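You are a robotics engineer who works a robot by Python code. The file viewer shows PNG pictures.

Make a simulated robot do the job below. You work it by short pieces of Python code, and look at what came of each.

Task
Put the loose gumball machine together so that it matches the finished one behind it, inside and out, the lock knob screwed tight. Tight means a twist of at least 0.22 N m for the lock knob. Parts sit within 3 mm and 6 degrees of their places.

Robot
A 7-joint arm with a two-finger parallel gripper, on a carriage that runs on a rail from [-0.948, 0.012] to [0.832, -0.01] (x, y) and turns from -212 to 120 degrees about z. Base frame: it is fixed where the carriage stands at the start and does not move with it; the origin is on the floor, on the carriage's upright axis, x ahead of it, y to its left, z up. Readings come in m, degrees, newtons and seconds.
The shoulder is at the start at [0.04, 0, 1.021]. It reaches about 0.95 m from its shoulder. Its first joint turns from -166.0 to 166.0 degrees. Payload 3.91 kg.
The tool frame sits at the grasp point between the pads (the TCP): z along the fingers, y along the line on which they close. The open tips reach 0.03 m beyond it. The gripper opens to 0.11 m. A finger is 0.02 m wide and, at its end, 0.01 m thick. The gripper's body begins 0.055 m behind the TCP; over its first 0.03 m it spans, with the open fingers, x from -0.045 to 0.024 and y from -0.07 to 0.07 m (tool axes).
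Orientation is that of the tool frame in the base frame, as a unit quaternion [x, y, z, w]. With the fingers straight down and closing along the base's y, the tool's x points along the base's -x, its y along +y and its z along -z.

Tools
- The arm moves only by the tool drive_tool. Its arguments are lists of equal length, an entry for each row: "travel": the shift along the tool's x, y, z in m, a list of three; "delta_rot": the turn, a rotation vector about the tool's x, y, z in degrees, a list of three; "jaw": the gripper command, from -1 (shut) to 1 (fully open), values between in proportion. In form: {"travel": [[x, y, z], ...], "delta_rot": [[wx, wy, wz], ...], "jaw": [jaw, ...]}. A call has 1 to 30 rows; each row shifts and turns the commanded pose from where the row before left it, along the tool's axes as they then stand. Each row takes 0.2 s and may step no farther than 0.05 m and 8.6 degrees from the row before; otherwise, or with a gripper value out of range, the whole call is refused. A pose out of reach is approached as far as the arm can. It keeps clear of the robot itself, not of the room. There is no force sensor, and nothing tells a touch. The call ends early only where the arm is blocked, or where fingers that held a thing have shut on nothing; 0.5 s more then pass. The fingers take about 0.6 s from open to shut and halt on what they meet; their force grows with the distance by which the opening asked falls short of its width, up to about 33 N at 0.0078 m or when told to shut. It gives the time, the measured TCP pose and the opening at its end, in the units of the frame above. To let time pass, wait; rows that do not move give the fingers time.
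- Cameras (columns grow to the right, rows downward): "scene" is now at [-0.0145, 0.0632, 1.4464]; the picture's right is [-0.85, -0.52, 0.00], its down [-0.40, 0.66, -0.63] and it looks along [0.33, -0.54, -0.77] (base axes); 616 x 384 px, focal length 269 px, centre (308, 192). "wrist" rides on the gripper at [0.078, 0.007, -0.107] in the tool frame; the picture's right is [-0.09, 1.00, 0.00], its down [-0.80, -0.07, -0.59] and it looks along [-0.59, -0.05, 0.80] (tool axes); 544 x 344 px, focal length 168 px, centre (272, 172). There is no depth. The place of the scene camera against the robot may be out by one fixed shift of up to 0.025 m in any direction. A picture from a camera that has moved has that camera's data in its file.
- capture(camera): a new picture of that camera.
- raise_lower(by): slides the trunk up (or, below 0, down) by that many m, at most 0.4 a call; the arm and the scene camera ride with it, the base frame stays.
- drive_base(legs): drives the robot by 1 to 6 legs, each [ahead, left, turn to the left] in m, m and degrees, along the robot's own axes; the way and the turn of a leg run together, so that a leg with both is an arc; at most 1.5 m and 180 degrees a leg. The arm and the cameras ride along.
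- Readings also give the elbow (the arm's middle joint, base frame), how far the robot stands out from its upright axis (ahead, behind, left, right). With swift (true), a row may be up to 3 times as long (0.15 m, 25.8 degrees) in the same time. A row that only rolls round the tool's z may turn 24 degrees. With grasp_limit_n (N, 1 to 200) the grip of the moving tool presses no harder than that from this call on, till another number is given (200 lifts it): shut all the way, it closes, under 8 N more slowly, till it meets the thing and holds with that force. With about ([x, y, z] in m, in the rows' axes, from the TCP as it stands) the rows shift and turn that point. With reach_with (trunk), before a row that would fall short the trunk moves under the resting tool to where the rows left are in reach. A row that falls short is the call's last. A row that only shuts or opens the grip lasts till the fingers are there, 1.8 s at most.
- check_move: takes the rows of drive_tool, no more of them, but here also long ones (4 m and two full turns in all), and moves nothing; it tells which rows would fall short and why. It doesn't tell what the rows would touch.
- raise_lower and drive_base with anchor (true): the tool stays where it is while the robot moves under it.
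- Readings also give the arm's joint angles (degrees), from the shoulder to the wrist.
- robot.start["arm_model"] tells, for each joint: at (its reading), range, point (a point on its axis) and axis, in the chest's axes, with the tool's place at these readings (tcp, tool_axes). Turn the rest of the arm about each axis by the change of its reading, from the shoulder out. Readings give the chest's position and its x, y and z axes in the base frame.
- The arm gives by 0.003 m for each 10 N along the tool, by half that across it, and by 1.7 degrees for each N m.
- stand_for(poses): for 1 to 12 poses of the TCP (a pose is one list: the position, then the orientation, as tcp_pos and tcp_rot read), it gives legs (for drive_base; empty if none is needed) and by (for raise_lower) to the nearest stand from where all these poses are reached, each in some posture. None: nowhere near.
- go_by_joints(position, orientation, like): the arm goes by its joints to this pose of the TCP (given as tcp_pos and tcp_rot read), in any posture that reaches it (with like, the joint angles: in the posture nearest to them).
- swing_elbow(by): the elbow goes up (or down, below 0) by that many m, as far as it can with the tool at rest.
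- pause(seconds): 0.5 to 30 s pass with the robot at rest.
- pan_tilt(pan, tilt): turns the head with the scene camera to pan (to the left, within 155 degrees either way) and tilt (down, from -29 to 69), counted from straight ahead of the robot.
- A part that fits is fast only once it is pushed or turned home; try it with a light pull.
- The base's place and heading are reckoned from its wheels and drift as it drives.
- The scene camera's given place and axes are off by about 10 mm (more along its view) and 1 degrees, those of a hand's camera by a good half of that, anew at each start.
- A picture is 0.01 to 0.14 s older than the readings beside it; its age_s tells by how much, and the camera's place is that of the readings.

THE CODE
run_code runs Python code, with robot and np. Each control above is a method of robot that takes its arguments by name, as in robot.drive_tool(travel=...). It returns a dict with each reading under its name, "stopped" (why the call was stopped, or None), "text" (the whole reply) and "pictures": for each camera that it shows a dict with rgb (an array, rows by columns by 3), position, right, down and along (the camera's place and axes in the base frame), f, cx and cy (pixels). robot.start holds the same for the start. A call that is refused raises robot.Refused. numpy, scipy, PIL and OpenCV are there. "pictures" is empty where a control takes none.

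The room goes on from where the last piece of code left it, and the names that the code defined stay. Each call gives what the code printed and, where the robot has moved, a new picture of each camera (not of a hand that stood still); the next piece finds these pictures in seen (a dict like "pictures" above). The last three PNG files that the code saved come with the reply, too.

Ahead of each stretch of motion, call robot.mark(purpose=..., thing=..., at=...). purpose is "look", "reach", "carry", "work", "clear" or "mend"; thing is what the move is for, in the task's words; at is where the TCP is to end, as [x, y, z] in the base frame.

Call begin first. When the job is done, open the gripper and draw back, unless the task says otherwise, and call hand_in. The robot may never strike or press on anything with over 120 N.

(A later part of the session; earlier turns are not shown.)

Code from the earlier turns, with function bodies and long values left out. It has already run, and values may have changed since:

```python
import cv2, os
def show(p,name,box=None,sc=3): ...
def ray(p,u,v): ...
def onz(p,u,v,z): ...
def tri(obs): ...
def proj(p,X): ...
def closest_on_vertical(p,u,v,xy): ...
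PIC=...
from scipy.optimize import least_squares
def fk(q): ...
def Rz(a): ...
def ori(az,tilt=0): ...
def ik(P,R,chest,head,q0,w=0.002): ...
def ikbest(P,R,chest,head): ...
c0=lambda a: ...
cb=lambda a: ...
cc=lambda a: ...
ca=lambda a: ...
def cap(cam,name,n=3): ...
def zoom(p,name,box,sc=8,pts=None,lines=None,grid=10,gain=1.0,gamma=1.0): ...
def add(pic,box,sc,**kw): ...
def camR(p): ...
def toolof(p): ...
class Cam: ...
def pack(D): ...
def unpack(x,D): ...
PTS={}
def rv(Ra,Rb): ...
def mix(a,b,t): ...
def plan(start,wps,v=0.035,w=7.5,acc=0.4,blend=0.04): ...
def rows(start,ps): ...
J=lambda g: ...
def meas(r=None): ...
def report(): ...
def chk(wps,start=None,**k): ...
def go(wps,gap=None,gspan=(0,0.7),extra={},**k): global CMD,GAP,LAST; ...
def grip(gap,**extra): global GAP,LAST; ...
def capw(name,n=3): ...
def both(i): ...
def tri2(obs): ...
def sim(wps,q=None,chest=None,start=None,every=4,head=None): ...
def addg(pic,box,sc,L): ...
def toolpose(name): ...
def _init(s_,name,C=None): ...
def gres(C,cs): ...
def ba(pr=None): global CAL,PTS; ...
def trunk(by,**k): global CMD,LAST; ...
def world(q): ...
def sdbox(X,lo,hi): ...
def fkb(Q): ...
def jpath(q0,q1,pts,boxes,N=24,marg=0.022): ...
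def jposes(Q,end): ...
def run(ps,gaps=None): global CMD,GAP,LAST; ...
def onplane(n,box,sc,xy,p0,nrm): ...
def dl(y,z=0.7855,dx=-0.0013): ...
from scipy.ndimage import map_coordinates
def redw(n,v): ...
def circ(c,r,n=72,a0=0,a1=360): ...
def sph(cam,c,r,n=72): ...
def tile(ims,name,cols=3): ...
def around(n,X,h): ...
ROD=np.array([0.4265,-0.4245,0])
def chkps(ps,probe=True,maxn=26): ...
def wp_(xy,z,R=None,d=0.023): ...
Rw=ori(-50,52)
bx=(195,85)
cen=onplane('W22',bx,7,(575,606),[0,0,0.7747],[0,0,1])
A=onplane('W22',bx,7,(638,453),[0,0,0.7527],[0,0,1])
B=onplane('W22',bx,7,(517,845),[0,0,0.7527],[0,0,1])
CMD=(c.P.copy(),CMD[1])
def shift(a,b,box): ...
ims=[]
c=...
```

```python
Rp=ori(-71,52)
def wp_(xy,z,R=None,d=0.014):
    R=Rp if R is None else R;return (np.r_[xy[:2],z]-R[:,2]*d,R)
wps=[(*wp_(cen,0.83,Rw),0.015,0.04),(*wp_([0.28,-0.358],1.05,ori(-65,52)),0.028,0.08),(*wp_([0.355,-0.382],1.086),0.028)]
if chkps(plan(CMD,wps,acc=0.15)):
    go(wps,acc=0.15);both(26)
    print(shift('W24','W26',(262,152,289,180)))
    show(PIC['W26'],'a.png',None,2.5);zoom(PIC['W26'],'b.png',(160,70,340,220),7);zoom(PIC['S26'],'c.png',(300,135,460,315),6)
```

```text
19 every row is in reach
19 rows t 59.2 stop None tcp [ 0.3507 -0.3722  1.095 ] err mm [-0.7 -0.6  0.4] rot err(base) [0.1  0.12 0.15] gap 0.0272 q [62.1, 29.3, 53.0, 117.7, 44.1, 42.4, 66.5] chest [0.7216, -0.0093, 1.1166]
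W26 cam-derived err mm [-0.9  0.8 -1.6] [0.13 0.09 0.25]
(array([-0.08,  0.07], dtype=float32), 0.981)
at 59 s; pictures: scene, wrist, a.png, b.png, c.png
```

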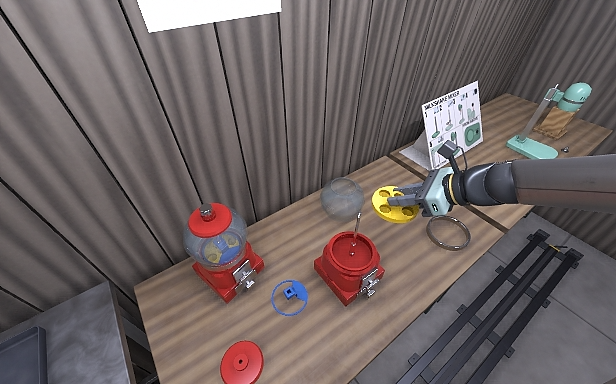

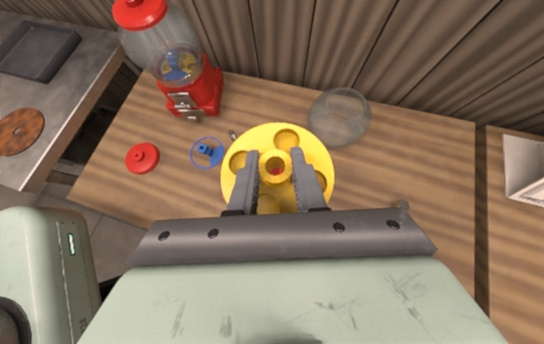

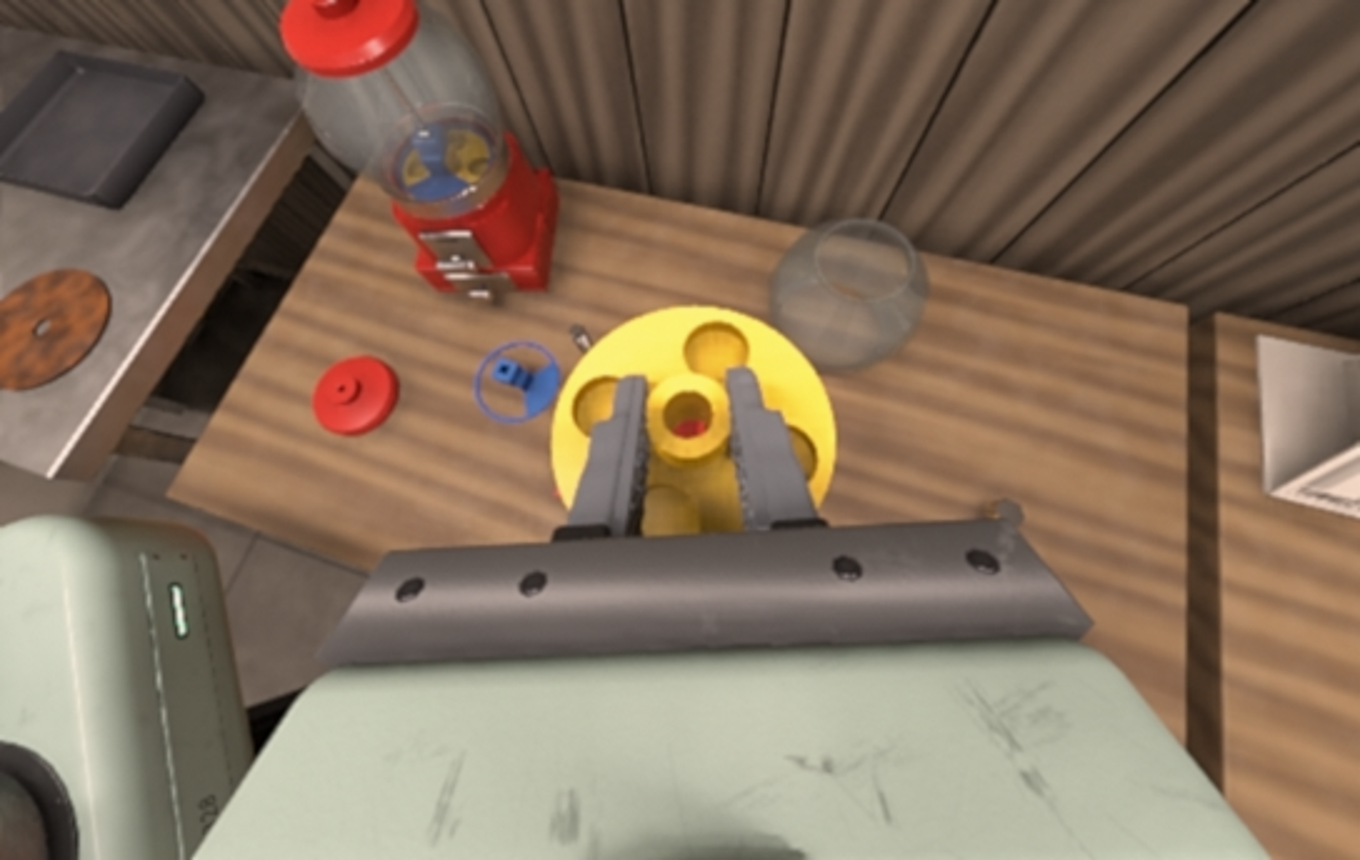

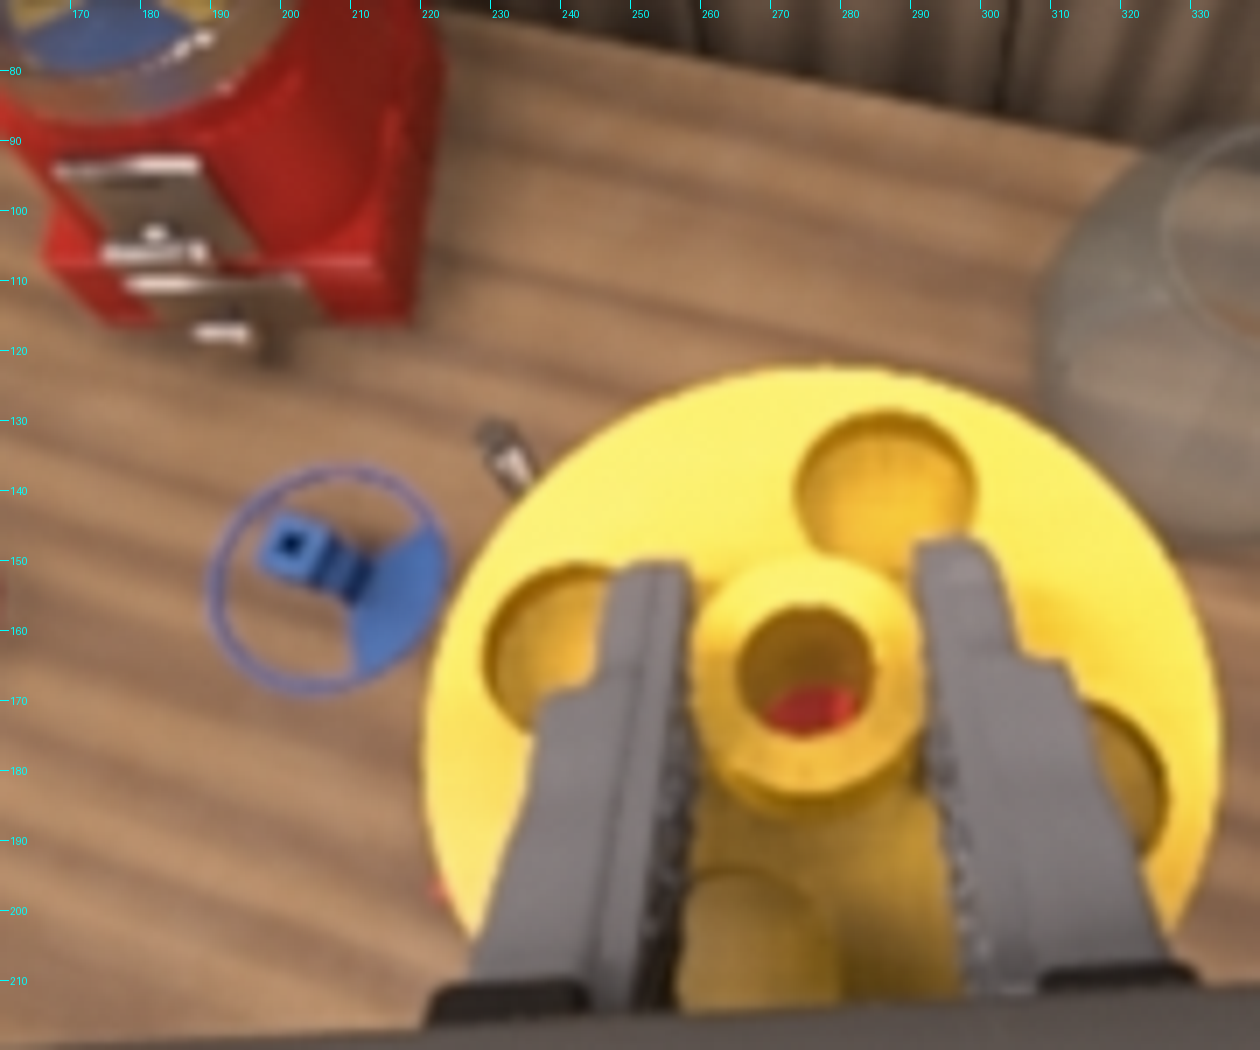

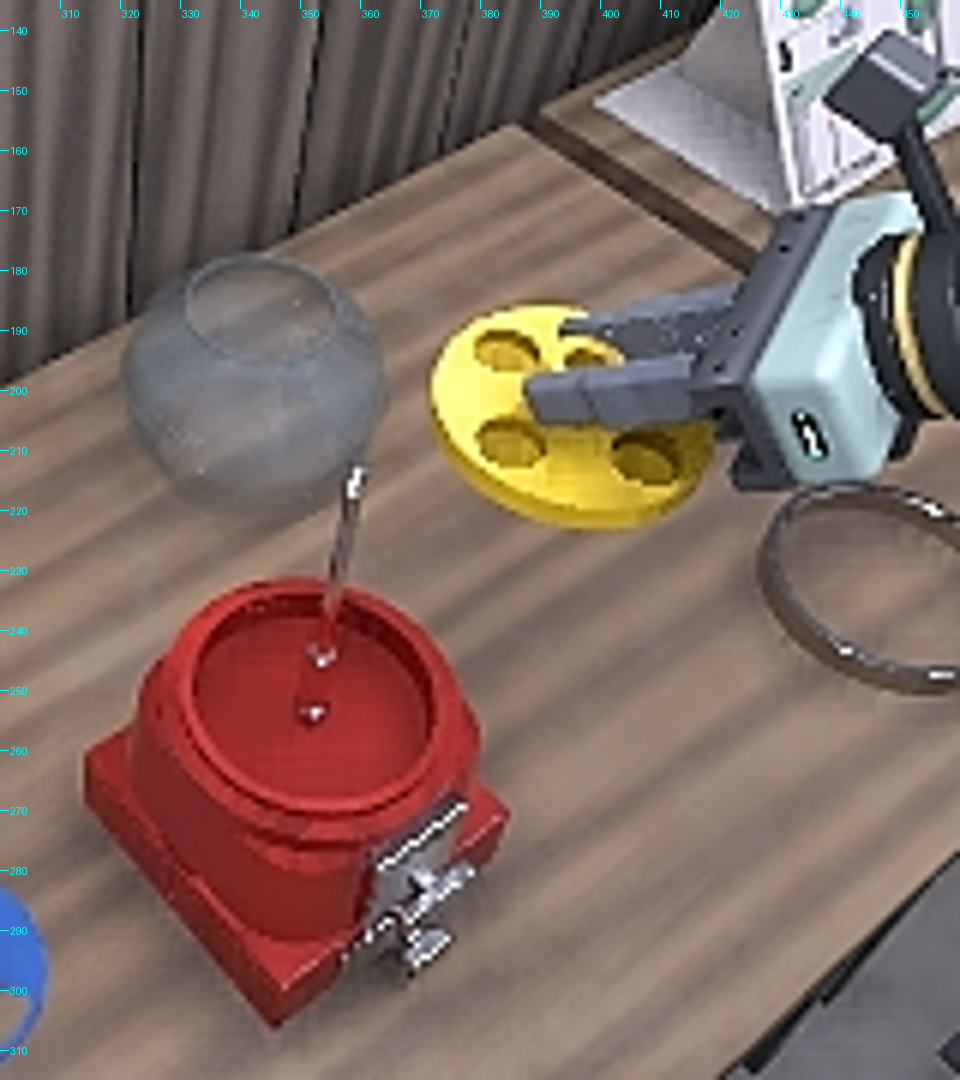

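```python
add('W26',(160,70),7,rodtop=(491,434),bluetop=(291,543),f1b=(412,324),f2b=(108,328),sec_a=(356,675),sec_b=(430,522))
add('W26',(0,0),2.5,lidhole=(340,388),tab2=(1187,304),globetop=(864,260))
add('W21',(0,0),2.5,c4t=(707,121),c4b=(705,183));add('W21',(170,70),7,c1b=(394,522),c1t=(321,447))
add('W18',(0,0),2.5,c4t=(707,28),c4b=(705,110))
addg('S26',(300,135),6,[('b',1,(805,217)),('a',1,(787,246)),('a',-1,(737,330)),('b',-1,(715,369))]);add('S26',(300,135),6,c2b=(275,1029),c1t=(510,814),c3t=(84,758),rodtop=(358,468))
ba(['W','g','nW26','c1b','c2b','c3b','c4b','c1t','c2t','c3t','c4t','rodtop','sqtop','rodbase','globetop'])
print(np.mean([PTS['c%d%s'%(i,k)] for i in(1,2,3,4) for k in'bt'],0))
ROD=np.r_[np.mean([PTS['c%d%s'%(i,k)] for i in(1,2,3,4) for k in'bt'],0)[:2],0]
def ov(n,L,h,X,sz=640,**k):
    c=Cam(n);return zoom(PIC[n],None,around(n,X,h),sz/(2*h),pts=np.vstack([c.proj(l) for l in L]),**k)
L=[circ(ROD+[0,0,0.876],0.0575,37),circ(ROD+[0,0,0.876],0.0635,37),circ(ROD+[0,0,0.85],0.0575,37),[ROD+[0,0,z] for z in(0.85,0.86,0.905,1.039)]]
tile([ov('W2',L,40,ROD+[0,0,0.9]),ov('W5',L,55,ROD+[0,0,0.87]),ov('W21',L,80,ROD+[0,0,0.8]),ov('W9',L,70,ROD+[0,0,0.87])],'a.png',2)
```

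```text
W [-0.004  -0.0043 -0.0002  0.0048  0.0047 -0.0074  0.0001  0.0001 -0.1805 -0.3344] [0.0002 0.0004 0.0007 0.0019 0.0013 0.0013 0.002  0.001  0.2491 0.3251]
g [-0.0004 -0.      0.0056 -0.0023  0.0032  0.0059  0.0012] [0.0002 0.0006 0.0006 0.0007 0.0003 0.0004 0.0002]
nW26 [-0.0001  0.0001  0.0001 -0.0016 -0.      0.0004] [0.0004 0.0004 0.0004 0.0012 0.0011 0.0011]
c1b [ 0.3513 -0.3463  0.7418] [0.0004 0.0005 0.0006]
c1t [ 0.3506 -0.3469  0.7889] [0.0004 0.0004 0.0006]
c2b [ 0.5041 -0.3486  0.7414] [0.0004 0.0004 0.0006]
c2t [ 0.5044 -0.3486  0.7887] [0.0004 0.0004 0.0006]
c3t [ 0.5018 -0.5032  0.7874] [0.0008 0.0005 0.0008]
globetop [ 0.2625 -0.644   0.8658] [0.0009 0.0017 0.0018]
rodbase [ 0.4283 -0.4231  0.8594] [0.0006 0.0008 0.0012]
rodtop [ 0.4278 -0.4246  1.038 ] [0.0005 0.0005 0.0008]
sqtop [ 0.4276 -0.423   0.9042] [0.0007 0.0006 0.0011]
c3b [ 0.5014 -0.503   0.7401] [0.001  0.0005 0.001 ]
c4b [ 0.3489 -0.4998  0.7433] [0.0029 0.004  0.0053]
c4t [ 0.3512 -0.5044  0.7861] [0.0025 0.0036 0.0038]
rms 0.28522831711285224 [(('S0', 'f1b'), array([-0.8,  0.7])), (('S0', 'tab3'), array([ 1.8, -0.6])), (('W0', 'rodbase'), array([1. , 0.1])), (('S2', 'tab2'), array([-1.3, -0.3])), (('W3', 'c3t'), array([-1. , -1.3]))]
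[ 0.4267 -0.4251  0.7647]
at 59 s; pictures: a.png
```

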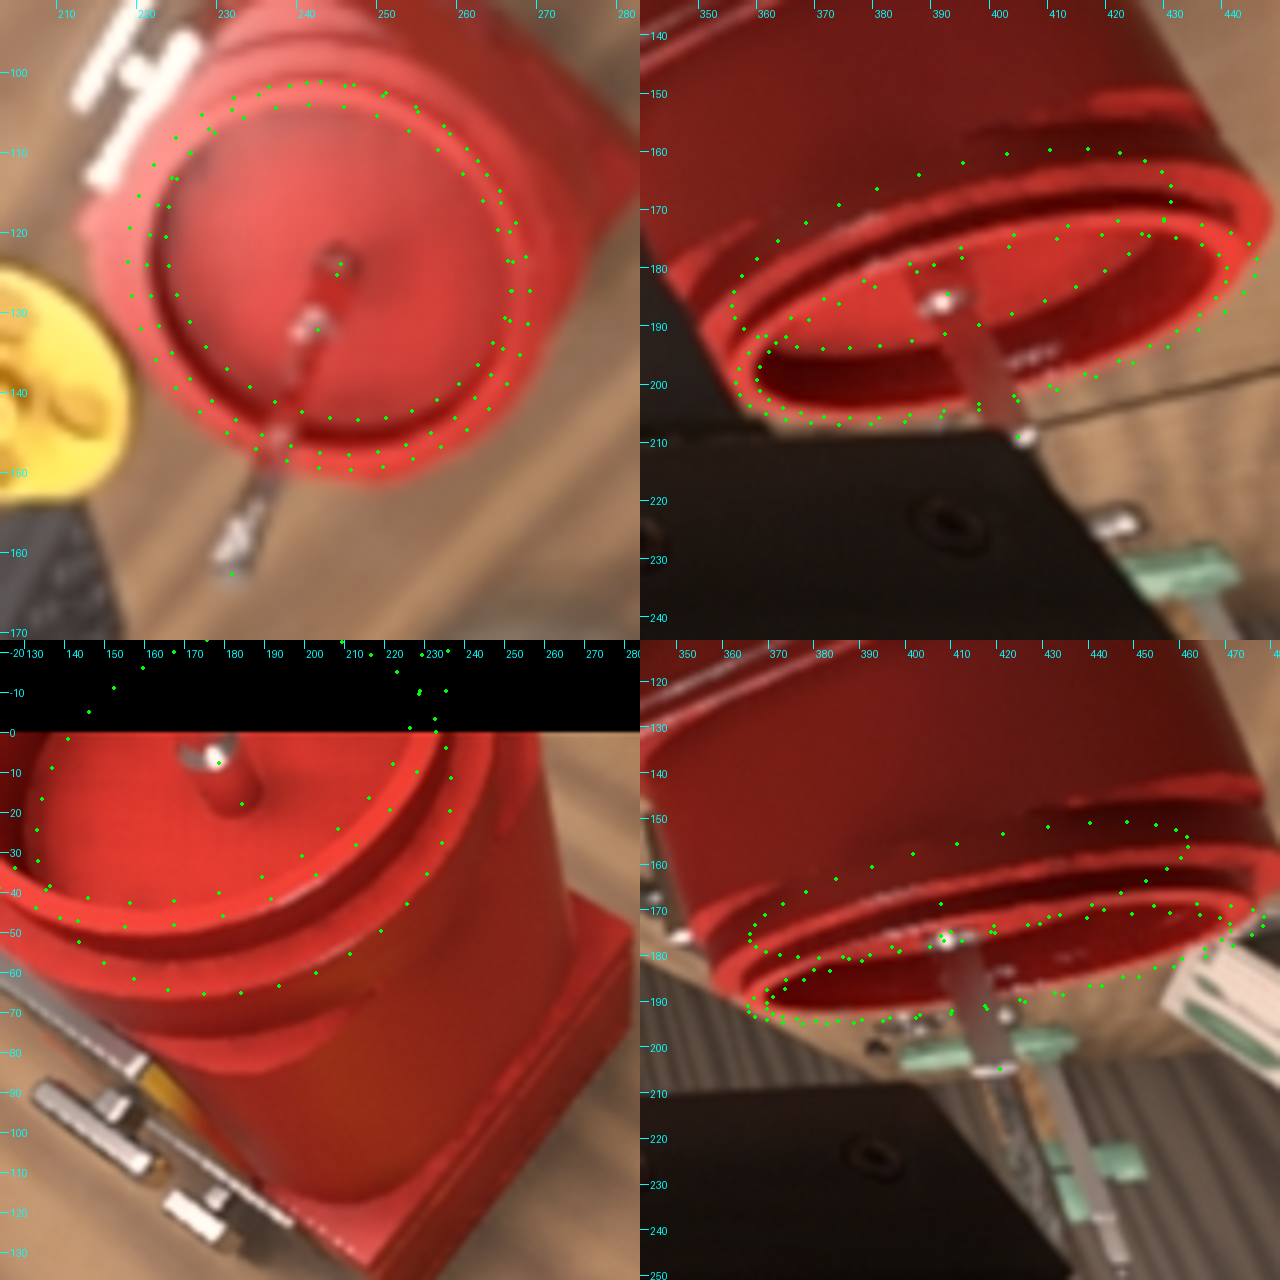

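```python
def edgepts(n,X,Xn,chan,sign,rng=2.5,thr=3):
    "X: 3D points on a curve, Xn: neighbours along it; finds the edge along the picture normal. sign: +1/-1/0 of the gradient toward the normal"
    c=Cam(n);a=PIC[n]['rgb']@np.array(chan,float);u=c.proj(X);t=c.proj(Xn)-u;t/=np.linalg.norm(t,axis=1)[:,None];nr=np.stack([t[:,1],-t[:,0]],1)
    ss=np.arange(-rng,rng+.01,0.1);S=u[:,None]+nr[:,None]*ss[None,:,None]
    f=lambda S:map_coordinates(a,[S[...,1]-.5,S[...,0]-.5],order=3,mode='nearest')
    g=f(S+nr[:,None]*.5)-f(S-nr[:,None]*.5);g=np.abs(g) if sign==0 else g*sign;k=g.argmax(1)
    ok=(g.max(1)>thr)&(k>0)&(k<len(ss)-1)&(u[:,0]>3)&(u[:,1]>3)&(u[:,0]<a.shape[1]-3)&(u[:,1]<a.shape[0]-3)
    return u+nr*ss[k][:,None],nr,ok
def fitcirc(par,items,it=3,fix=(),rng=2.5,thr=4,out=True):
    "par: dict of numbers; items: (pic,(kx,ky,kz,kr),(a0,a1) from the azimuth toward the camera,chan,sign)"
    keys=[k for k in par if k not in fix];par=dict(par)
    for _ in range(it):
        E=[]
        for n,ks,(a0,a1),chan,sg in items:
            c=Cam(n);C=np.array([par[k] for k in ks[:3]]);az=np.degrees(np.arctan2(*(c.o-C)[[1,0]]));m=max(3,int((a1-a0)/4));U=circ([0,0,0],1,m,az+a0,az+a1)
            e,nr,ok=edgepts(n,C+U*par[ks[3]],circ(C,par[ks[3]],m,az+a0+.5,az+a1+.5),chan,sg,rng,thr);E.append((c,ks,U[ok],e[ok],nr[ok]))
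        def f(x,sp=False):
            p={**par,**dict(zip(keys,x))};r=[((c.proj(np.array([p[k] for k in ks[:3]])+U*p[ks[3]])-e)*nr).sum(1) for c,ks,U,e,nr in E]
            return r if sp else np.concatenate(r)
        o=least_squares(f,[par[k] for k in keys],loss='cauchy',f_scale=0.4,x_scale=1e-3);par.update(zip(keys,o.x))
    if out: print({k:round(float(v),4) for k,v in par.items()});print([(i[0],len(r),round(float(np.median(np.abs(r))),2) if len(r) else None) for i,r in zip(items,f(o.x,True))])
    return par
RC=[1,0,0];I=('x','y','zt','ri');O=('x','y','zt','ro');F=('x','y','zf','ri');Sh=('x','y','zs','rs');Si=('x','y','zs','ro')
items=[(n,I,(100,260),RC,1) for n in('W2','W5','W9','S2','S1','S18')]+[(n,F,(120,240),RC,-1) for n in('W2','W5','S2','S1')]+[(n,O,(-70,70),RC,-1) for n in('W2','W3','W5','W9','W21','S2')]+[(n,Sh,(-60,60),RC,-1) for n in('W3','W5','W9','W21')]+[(n,Si,(-60,60),RC,1) for n in('W3','W5','W9','W21')]+[('W21',I,(-100,100),RC,1)]
RIM=fitcirc(dict(x=0.4268,y=-0.4243,zt=0.874,ri=0.0575,ro=0.0635,zf=0.852,zs=0.864,rs=0.072),items)
```

```text
{'x': 0.4269, 'y': -0.4249, 'zt': 0.8742, 'ri': 0.0638, 'ro': 0.0575, 'zf': 0.862, 'zs': 0.8575, 'rs': 0.0763}
[('W2', 20, 1.57), ('W5', 33, 0.44), ('W9', 35, 0.45), ('S2', 39, 1.22), ('S1', 40, 0.65), ('S18', 40, 0.38), ('W2', 30, 0.33), ('W5', 17, 0.36), ('S2', 30, 0.62), ('S1', 30, 0.54), ('W2', 35, 0.08), ('W3', 27, 0.13), ('W5', 35, 0.14), ('W9', 31, 0.73), ('W21', 28, 0.1), ('S2', 35, 0.54), ('W3', 19, 0.53), ('W5', 17, 1.27), ('W9', 4, 0.7), ('W21', 19, 0.61), ('W3', 30, 1.44), ('W5', 24, 0.56), ('W9', 30, 1.1), ('W21', 0, None), ('W21', 33, 0.16)]
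at 59 s; pictures: none, as the robot has not moved
```

```python
items=[(a,b,c_,d,-e) for a,b,c_,d,e in items]
RIM=fitcirc(dict(x=0.4268,y=-0.4243,zt=0.874,ri=0.0575,ro=0.0635,zf=0.852,zs=0.864,rs=0.072),items)
ROD=np.array([RIM['x'],RIM['y'],0])
c=Cam('W24');Y=[.5,.5,-1]
w=fitcirc(dict(x=cen[0],y=cen[1],zh=0.7744,rh=0.0083,x2=cen[0],y2=cen[1],zd=0.7524,rd=0.0555),[('W24',('x','y','zh','rh'),(0,356),[0,1,0],-1),('W24',('x2','y2','zd','rd'),(70,290),Y,1)],fix=('zh','zd'))
hole=c.T.T@(np.array([w['x2'],w['y2'],0.7414])-c.P);up=c.T.T@[0,0,1];print(hole,up)
c=Cam('W26');print(c.P+c.T@hole,c.T@up,c.onz(160+491/7,70+434/7,1.038),c.P-CMD[0])
```

```text
{'x': 0.4275, 'y': -0.4247, 'zt': 0.8721, 'ri': 0.0582, 'ro': 0.0623, 'zf': 0.8521, 'zs': 0.8651, 'rs': 0.0723}
[('W2', 40, 0.1), ('W5', 38, 0.11), ('W9', 38, 0.2), ('S2', 38, 0.2), ('S1', 39, 0.1), ('S18', 39, 0.29), ('W2', 27, 0.4), ('W5', 28, 0.15), ('S2', 28, 0.1), ('S1', 29, 0.2), ('W2', 34, 0.19), ('W3', 35, 0.1), ('W5', 34, 0.2), ('W9', 35, 0.39), ('W21', 29, 0.32), ('S2', 35, 0.3), ('W3', 30, 0.15), ('W5', 30, 0.1), ('W9', 30, 0.6), ('W21', 29, 0.3), ('W3', 30, 0.26), ('W5', 30, 0.45), ('W9', 30, 0.1), ('W21', 29, 0.3), ('W21', 21, 1.84)]
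{'x': 0.2472, 'y': -0.3523, 'zh': 0.7744, 'rh': 0.0084, 'x2': 0.2473, 'y2': -0.3523, 'zd': 0.7524, 'rd': 0.0551}
[('W24', 89, 0.1), ('W24', 55, 0.09)]
[-0.0236 -0.0003  0.0331] [ 0.7883  0.0014 -0.6153]
[ 0.3547 -0.3821  1.0553] [ 0.0013 -0.0027  1.    ] [ 0.4278 -0.4248  1.038 ] [-0.0006  0.0001 -0.0003]
at 59 s; pictures: none, as the robot has not moved
```

```python
ROD=np.array([0.4276,-0.4247,0])
def put(pt,X,R): return (np.array(X,float)-R@pt,R)
CMD=(CMD[0]+(c.P-CMD[0])*0.8,CMD[1])
wps=[(*put(hole,ROD+[0,0,1.053],Rp),0.02,0.006),(*put(hole,ROD+[0,0,1.028],Rp),0.005,0.004)]
robot.mark(purpose='carry',thing='dispensing wheel',at=put(hole,ROD+[0,0,0.852],Rp)[0].tolist())
if chkps(plan(CMD,wps+[put(hole,ROD+[0,0,0.852],Rp)]),probe=False):
    go(wps,acc=0.15);both(27);print(shift('W24','W27',(240,115,320,146)))
    zoom(PIC['W27'],'a.png',(225,120,325,210),10);zoom(PIC['S27'],'b.png',(300,135,460,315),6)
```

```text
16 every row is in reach
12 rows t 61.9 stop None tcp [ 0.4251 -0.4146  1.0691] err mm [ 1.5 -0.7  2.1] rot err(base) [0.08 0.01 0.31] gap 0.0272 q [58.7, 30.7, 59.6, 126.6, 52.9, 29.0, 61.6] chest [0.7214, -0.0093, 1.1167]
W27 cam-derived err mm [ 0.8 -0.3  1.1] [0.07 0.1  0.27]
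(array([-0.05, -0.  ], dtype=float32), 0.97)
at 62 s; pictures: scene, wrist, a.png, b.png
```

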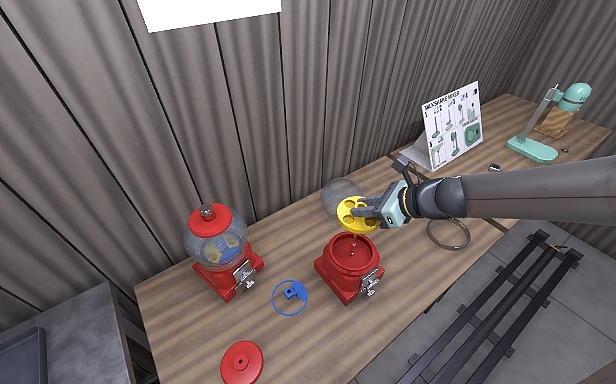

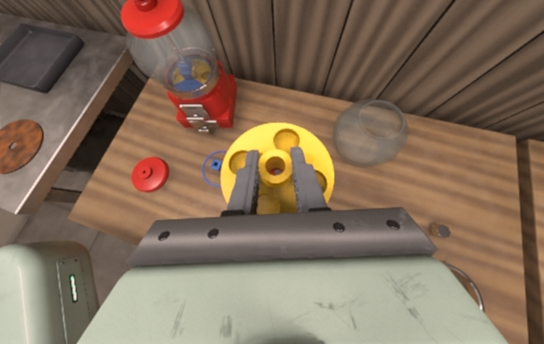

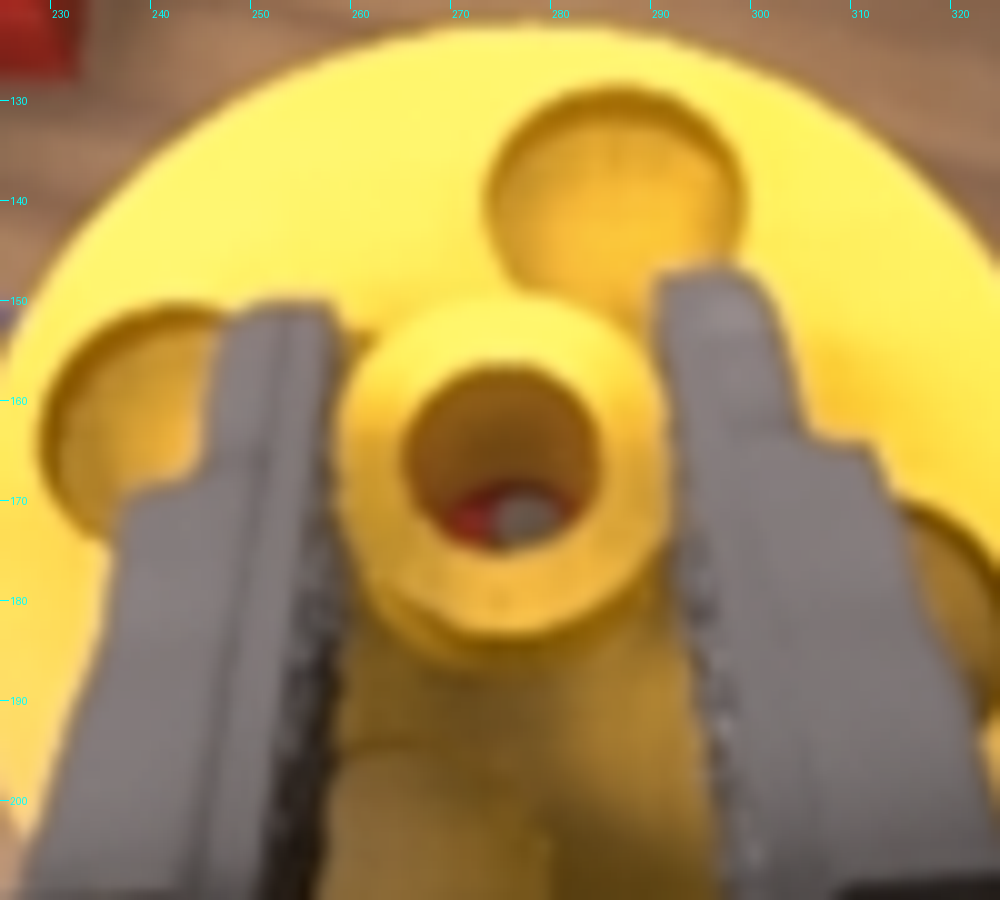

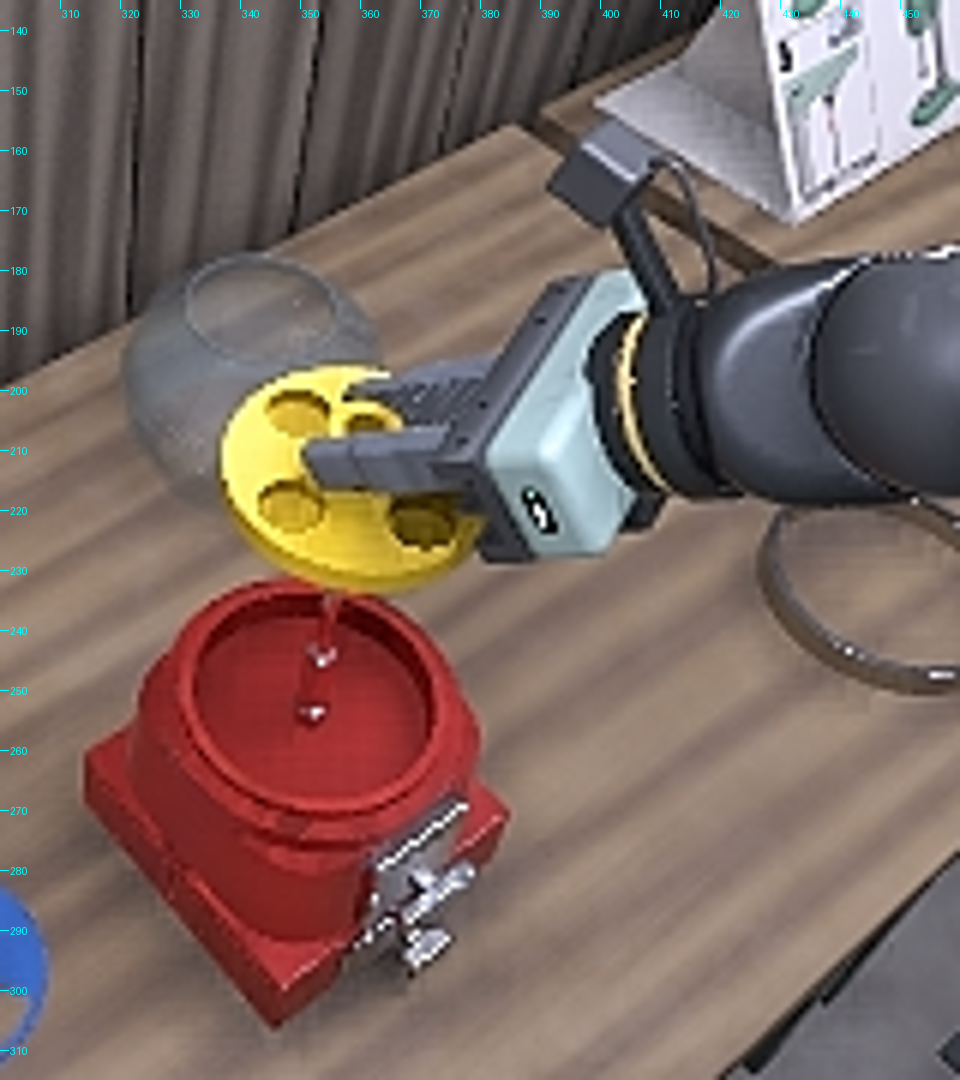

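```python
c=Cam('W27');tip=c.onz(225+52.6,120+51.9,1.038);hp=c.P+c.T@hole;print(tip,hp,c.P-CMD[0])
off=np.r_[(hp-tip)[:2]*0.5+(hp-ROD)[:2]*0.5,(c.P-CMD[0])[2]];print(off)
CMD=(CMD[0]+off,CMD[1])
go([put(hole,ROD+[0,0,0.912],Rp)],v=0.016,acc=0.15);both(28);print(shift('W24','W28',(225,125,262,150)))
c=Cam('W28');print(c.P+c.T@hole)
zoom(PIC['W28'],'a.png',(195,70,355,220),7,pts=np.vstack([c.proj(circ(ROD+[0,0,RIM['zt']],RIM['ri'],37)),c.proj([ROD+[0,0,z] for z in np.arange(0.945,1.04,0.01)])]));zoom(PIC['S28'],'b.png',(300,165,460,315),6)
```

```text
[ 0.4278 -0.427   1.038 ] [ 0.4288 -0.4251  1.0296] [ 0.0011 -0.0005  0.0016]
[0.001  0.0007 0.0016]
11 rows t 64.4 stop None tcp [ 0.4229 -0.4132  0.9501] err mm [-0.7  0.7 -0.9] rot err(base) [ 0.04  0.04 -0.18] gap 0.0272 q [55.9, 53.3, 56.3, 127.5, 53.6, 11.9, 45.1] chest [0.7214, -0.0093, 1.1167]
W28 cam-derived err mm [-1.8 -0.1 -0.8] [ 0.03  0.12 -0.28]
(array([ 0.06, -0.18], dtype=float32), 0.972)
[ 0.4267 -0.4245  0.9114]
at 64 s; pictures: scene, wrist, a.png, b.png
```

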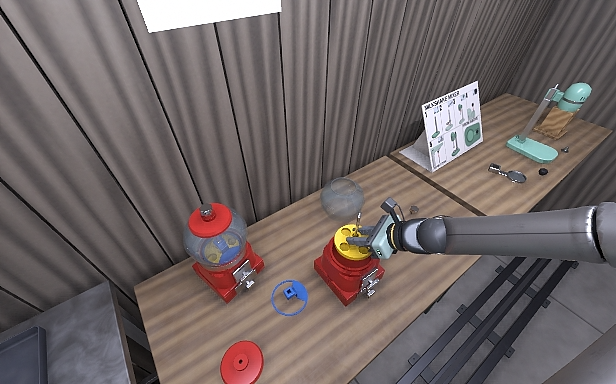

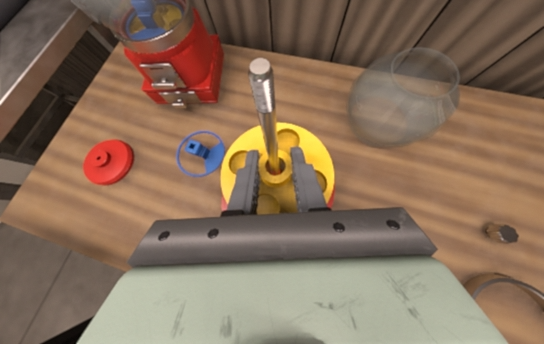

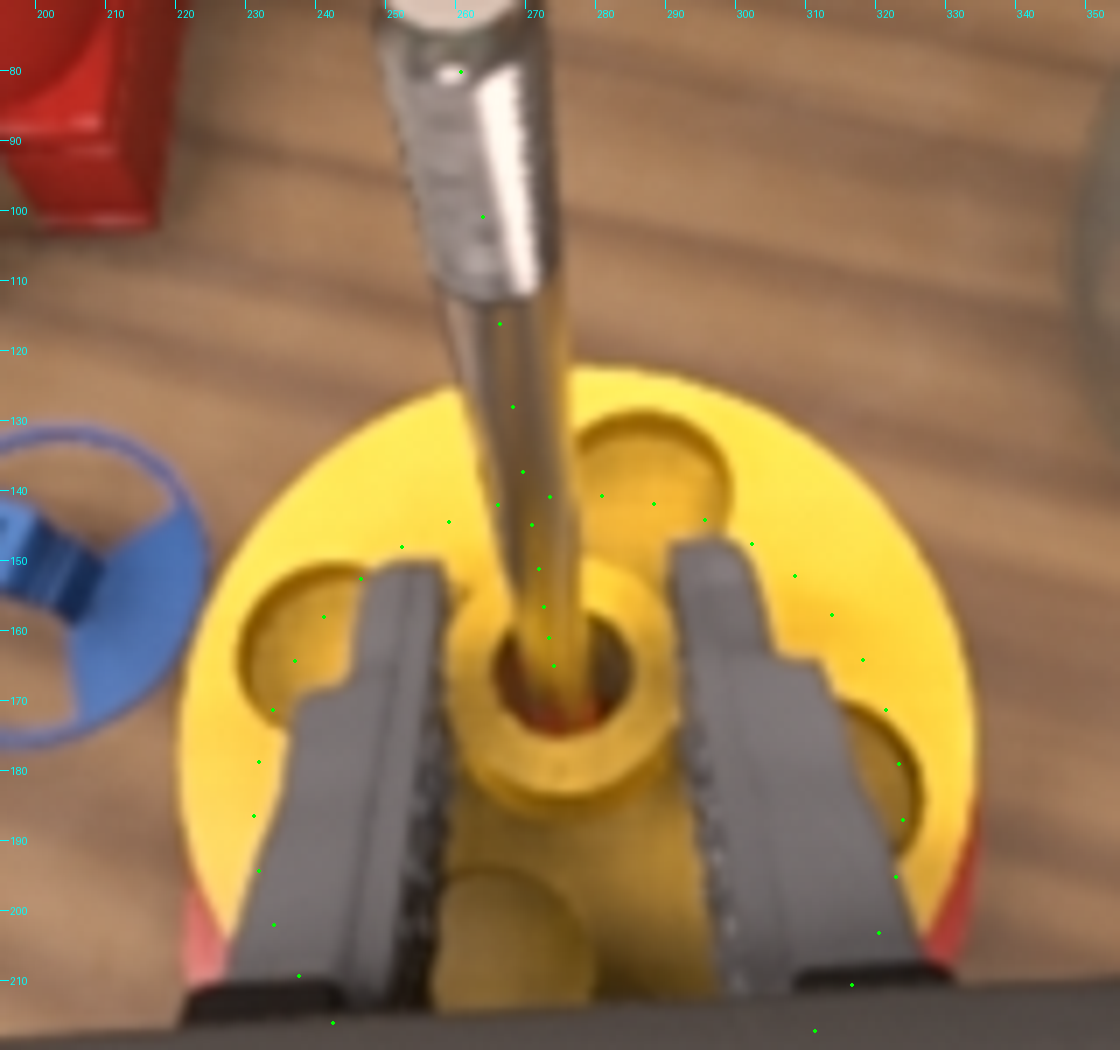

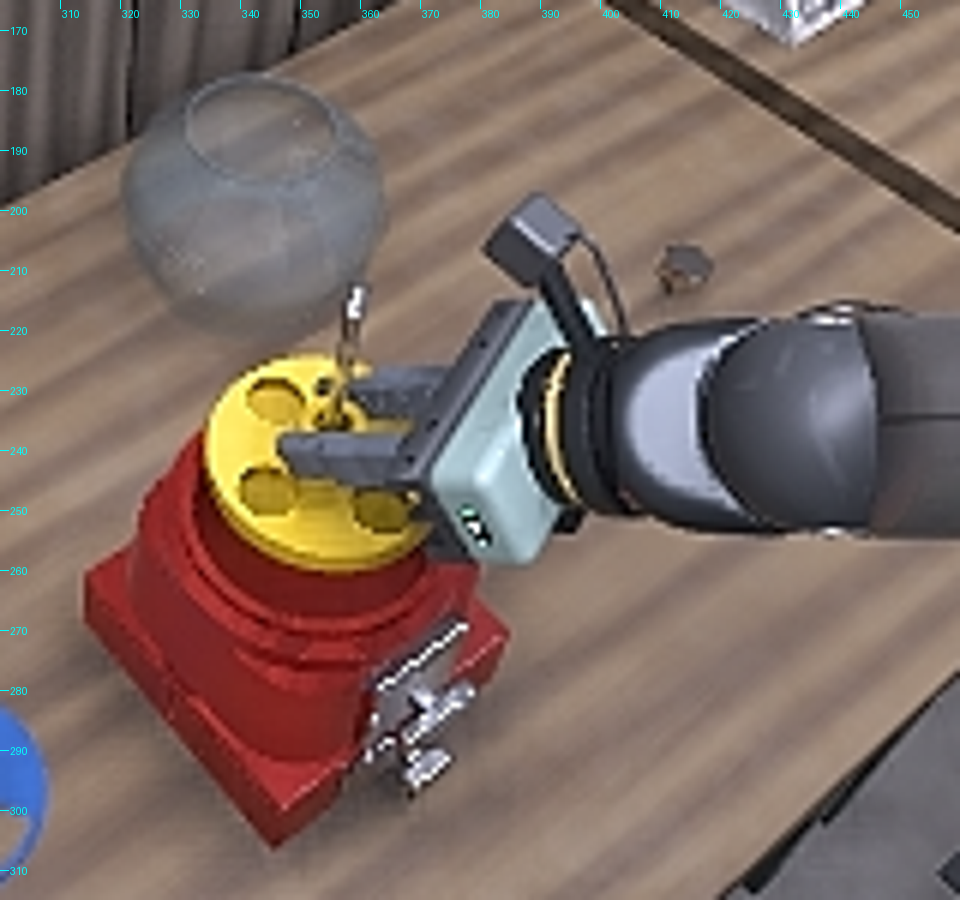

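```python
zoom(PIC['W28'],'a.png',(235,45,290,120),12,pts=c.proj(circ(ROD+[0,0,1.038],0.003,13)))
zoom(PIC['W28'],'b.png',(75,60,235,195),7)
zoom(PIC['W28'],'c.png',(335,35,535,255),5)
```

```text
at 64 s; pictures: a.png, b.png, c.png
```

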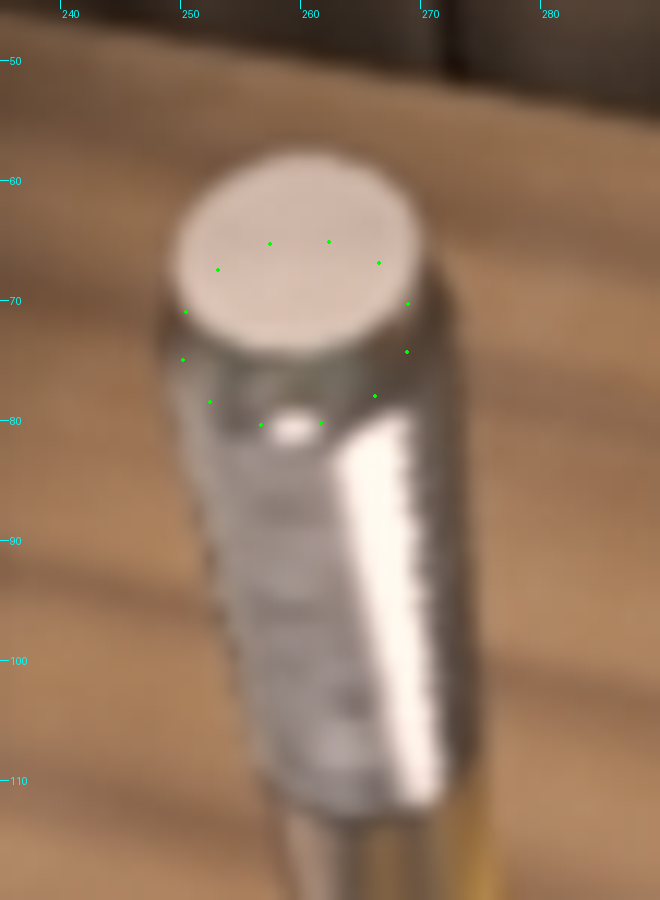

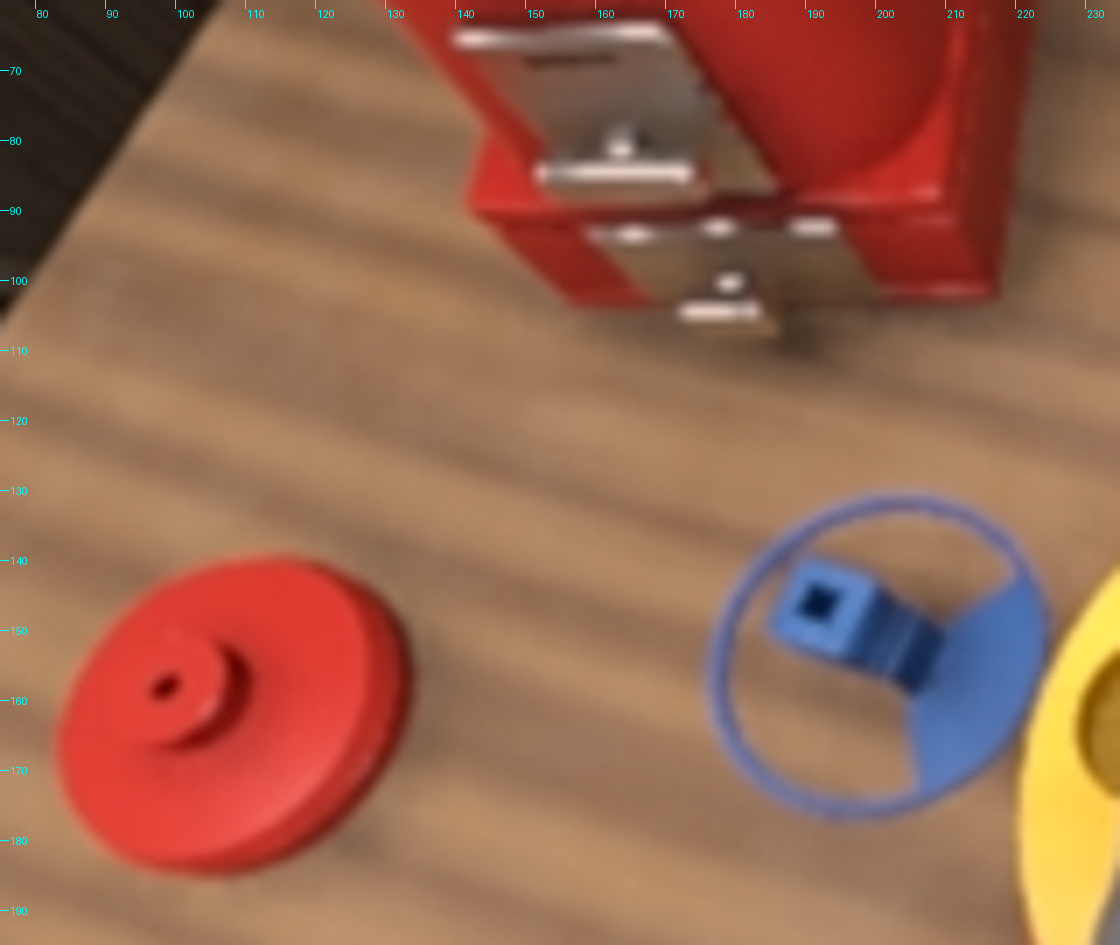

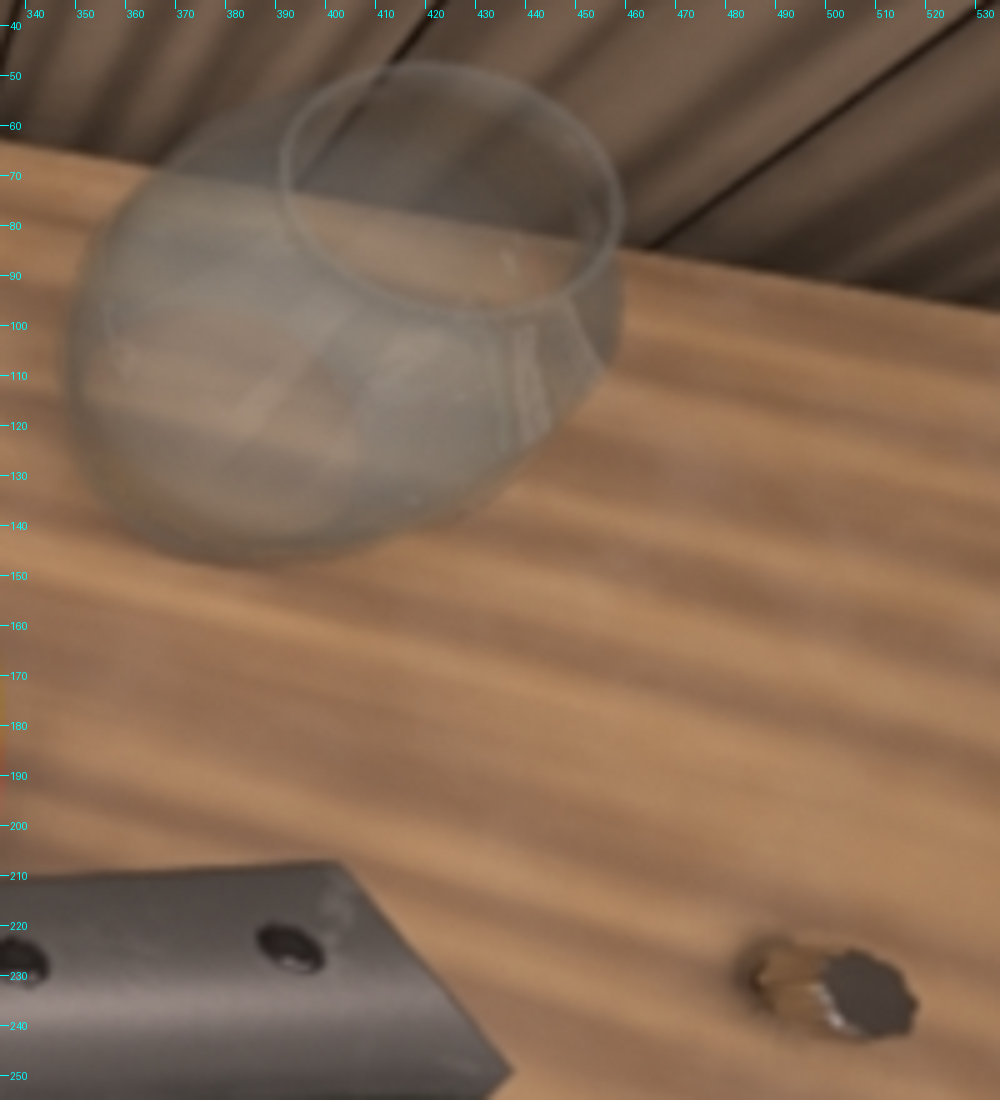

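```python
add('W28',(235,45),12,rodtop=(297,255));add('W27',(225,120),10,rodtop=(526,519))
add('W28',(75,60),7,lidhole=(166,687),bluetop=(820,603),f1b=(998,300),f2b=(570,310),sec_a=(920,785),sec_b=(1018,572));add('W28',(335,35),5,knobtop=(868,995))
ba(['W','g','nW28','nW27','rodtop','bluetop','lidhole','knobtop','f1b','f2b','sec_a','sec_b'])
c=Cam('W28');hp=c.P+c.T@hole;print(hp,c.P-CMD[0])
```

```text
W [-0.004  -0.0039 -0.0003  0.0045  0.0053 -0.007  -0.0015 -0.0005 -0.1118 -0.1765] [0.0002 0.0004 0.0006 0.0017 0.0012 0.0012 0.002  0.0009 0.2323 0.3009]
g [-0.0004 -0.0006  0.0056 -0.0029  0.0031  0.0058  0.0012] [0.0002 0.0006 0.0006 0.0006 0.0003 0.0004 0.0002]
nW27 [ 0.      0.0005 -0.0001  0.     -0.0001  0.    ] [0.0003 0.0004 0.0004 0.0012 0.0012 0.0012]
nW28 [-0.0002  0.0003 -0.0001 -0.0012  0.0001 -0.0005] [0.0003 0.0003 0.0003 0.0011 0.0011 0.001 ]
bluetop [ 0.6203 -0.4706  0.7782] [0.0005 0.0003 0.0006]
f1b [ 0.6316 -0.6041  0.7405] [0.0008 0.0011 0.0012]
f2b [ 0.7793 -0.5641  0.7424] [0.0008 0.0009 0.0012]
knobtop [ 0.0458 -0.4628  0.7643] [0.0009 0.0008 0.0008]
lidhole [ 0.8156 -0.3972  0.7678] [0.0007 0.0006 0.0011]
rodtop [ 0.4276 -0.4252  1.039 ] [0.0003 0.0005 0.0007]
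sec_a [ 0.5902 -0.4306  0.7425] [0.0005 0.0004 0.0007]
sec_b [ 0.5852 -0.5061  0.7425] [0.0006 0.0004 0.0007]
rms 0.2918936888375907 [(('S0', 'f1b'), array([-0.8,  0.8])), (('S0', 'tab3'), array([ 1.7, -0.6])), (('W0', 'bluetop'), array([-0.9,  0.6])), (('S2', 'rodtop'), array([-0. , -1.2])), (('S2', 'tab2'), array([-1.2, -0.4])), (('W3', 'c3t'), array([-1. , -1.3]))]
[ 0.4264 -0.4242  0.9113] [-0.001   0.0005 -0.0007]
at 64 s; pictures: none, as the robot has not moved
```

```python
ROD=np.array([0.4276,-0.4249,0])
CMD=(c.P.copy(),CMD[1])
wps=[(*put(hole,ROD+[0,0,0.907],Rp),0.004,0.002),(*put(hole,ROD+[0,0,0.899],Rp),0.004,0.002),(*put(hole,ROD+[0,0,0.866],Rp),0.007)]
if chkps(plan(CMD,wps+[put(hole,ROD+[0,0,0.85],Rp)]),probe=False):
    go(wps,acc=0.15);both(29);print(shift('W24','W29',(225,125,262,150)))
    c=Cam('W29');print(c.P+c.T@hole)
    zoom(PIC['W29'],'a.png',(195,70,355,220),7,pts=np.vstack([c.proj(circ(ROD+[0,0,RIM['zt']],RIM['ri'],37)),c.proj([ROD+[0,0,z] for z in np.arange(0.904,1.04,0.01)])]));zoom(PIC['S29'],'b.png',(300,165,460,315),6)
```

```text
9 every row is in reach
9 rows t 66.5 stop None tcp [ 0.4239 -0.4155  0.9055] err mm [ 0.3 -1.4  0.5] rot err(base) [ 0.04  0.04 -0.18] gap 0.0272 q [55.7, 62.6, 55.4, 126.2, 52.0, 6.3, 40.2] chest [0.7214, -0.0093, 1.1167]
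W29 cam-derived err mm [-0.8  0.1 -1. ] [ 0.12  0.06 -0.19]
(array([0.04, 0.08], dtype=float32), 0.96)
[ 0.4274 -0.4253  0.8658]
at 67 s; pictures: scene, wrist, a.png, b.png
```

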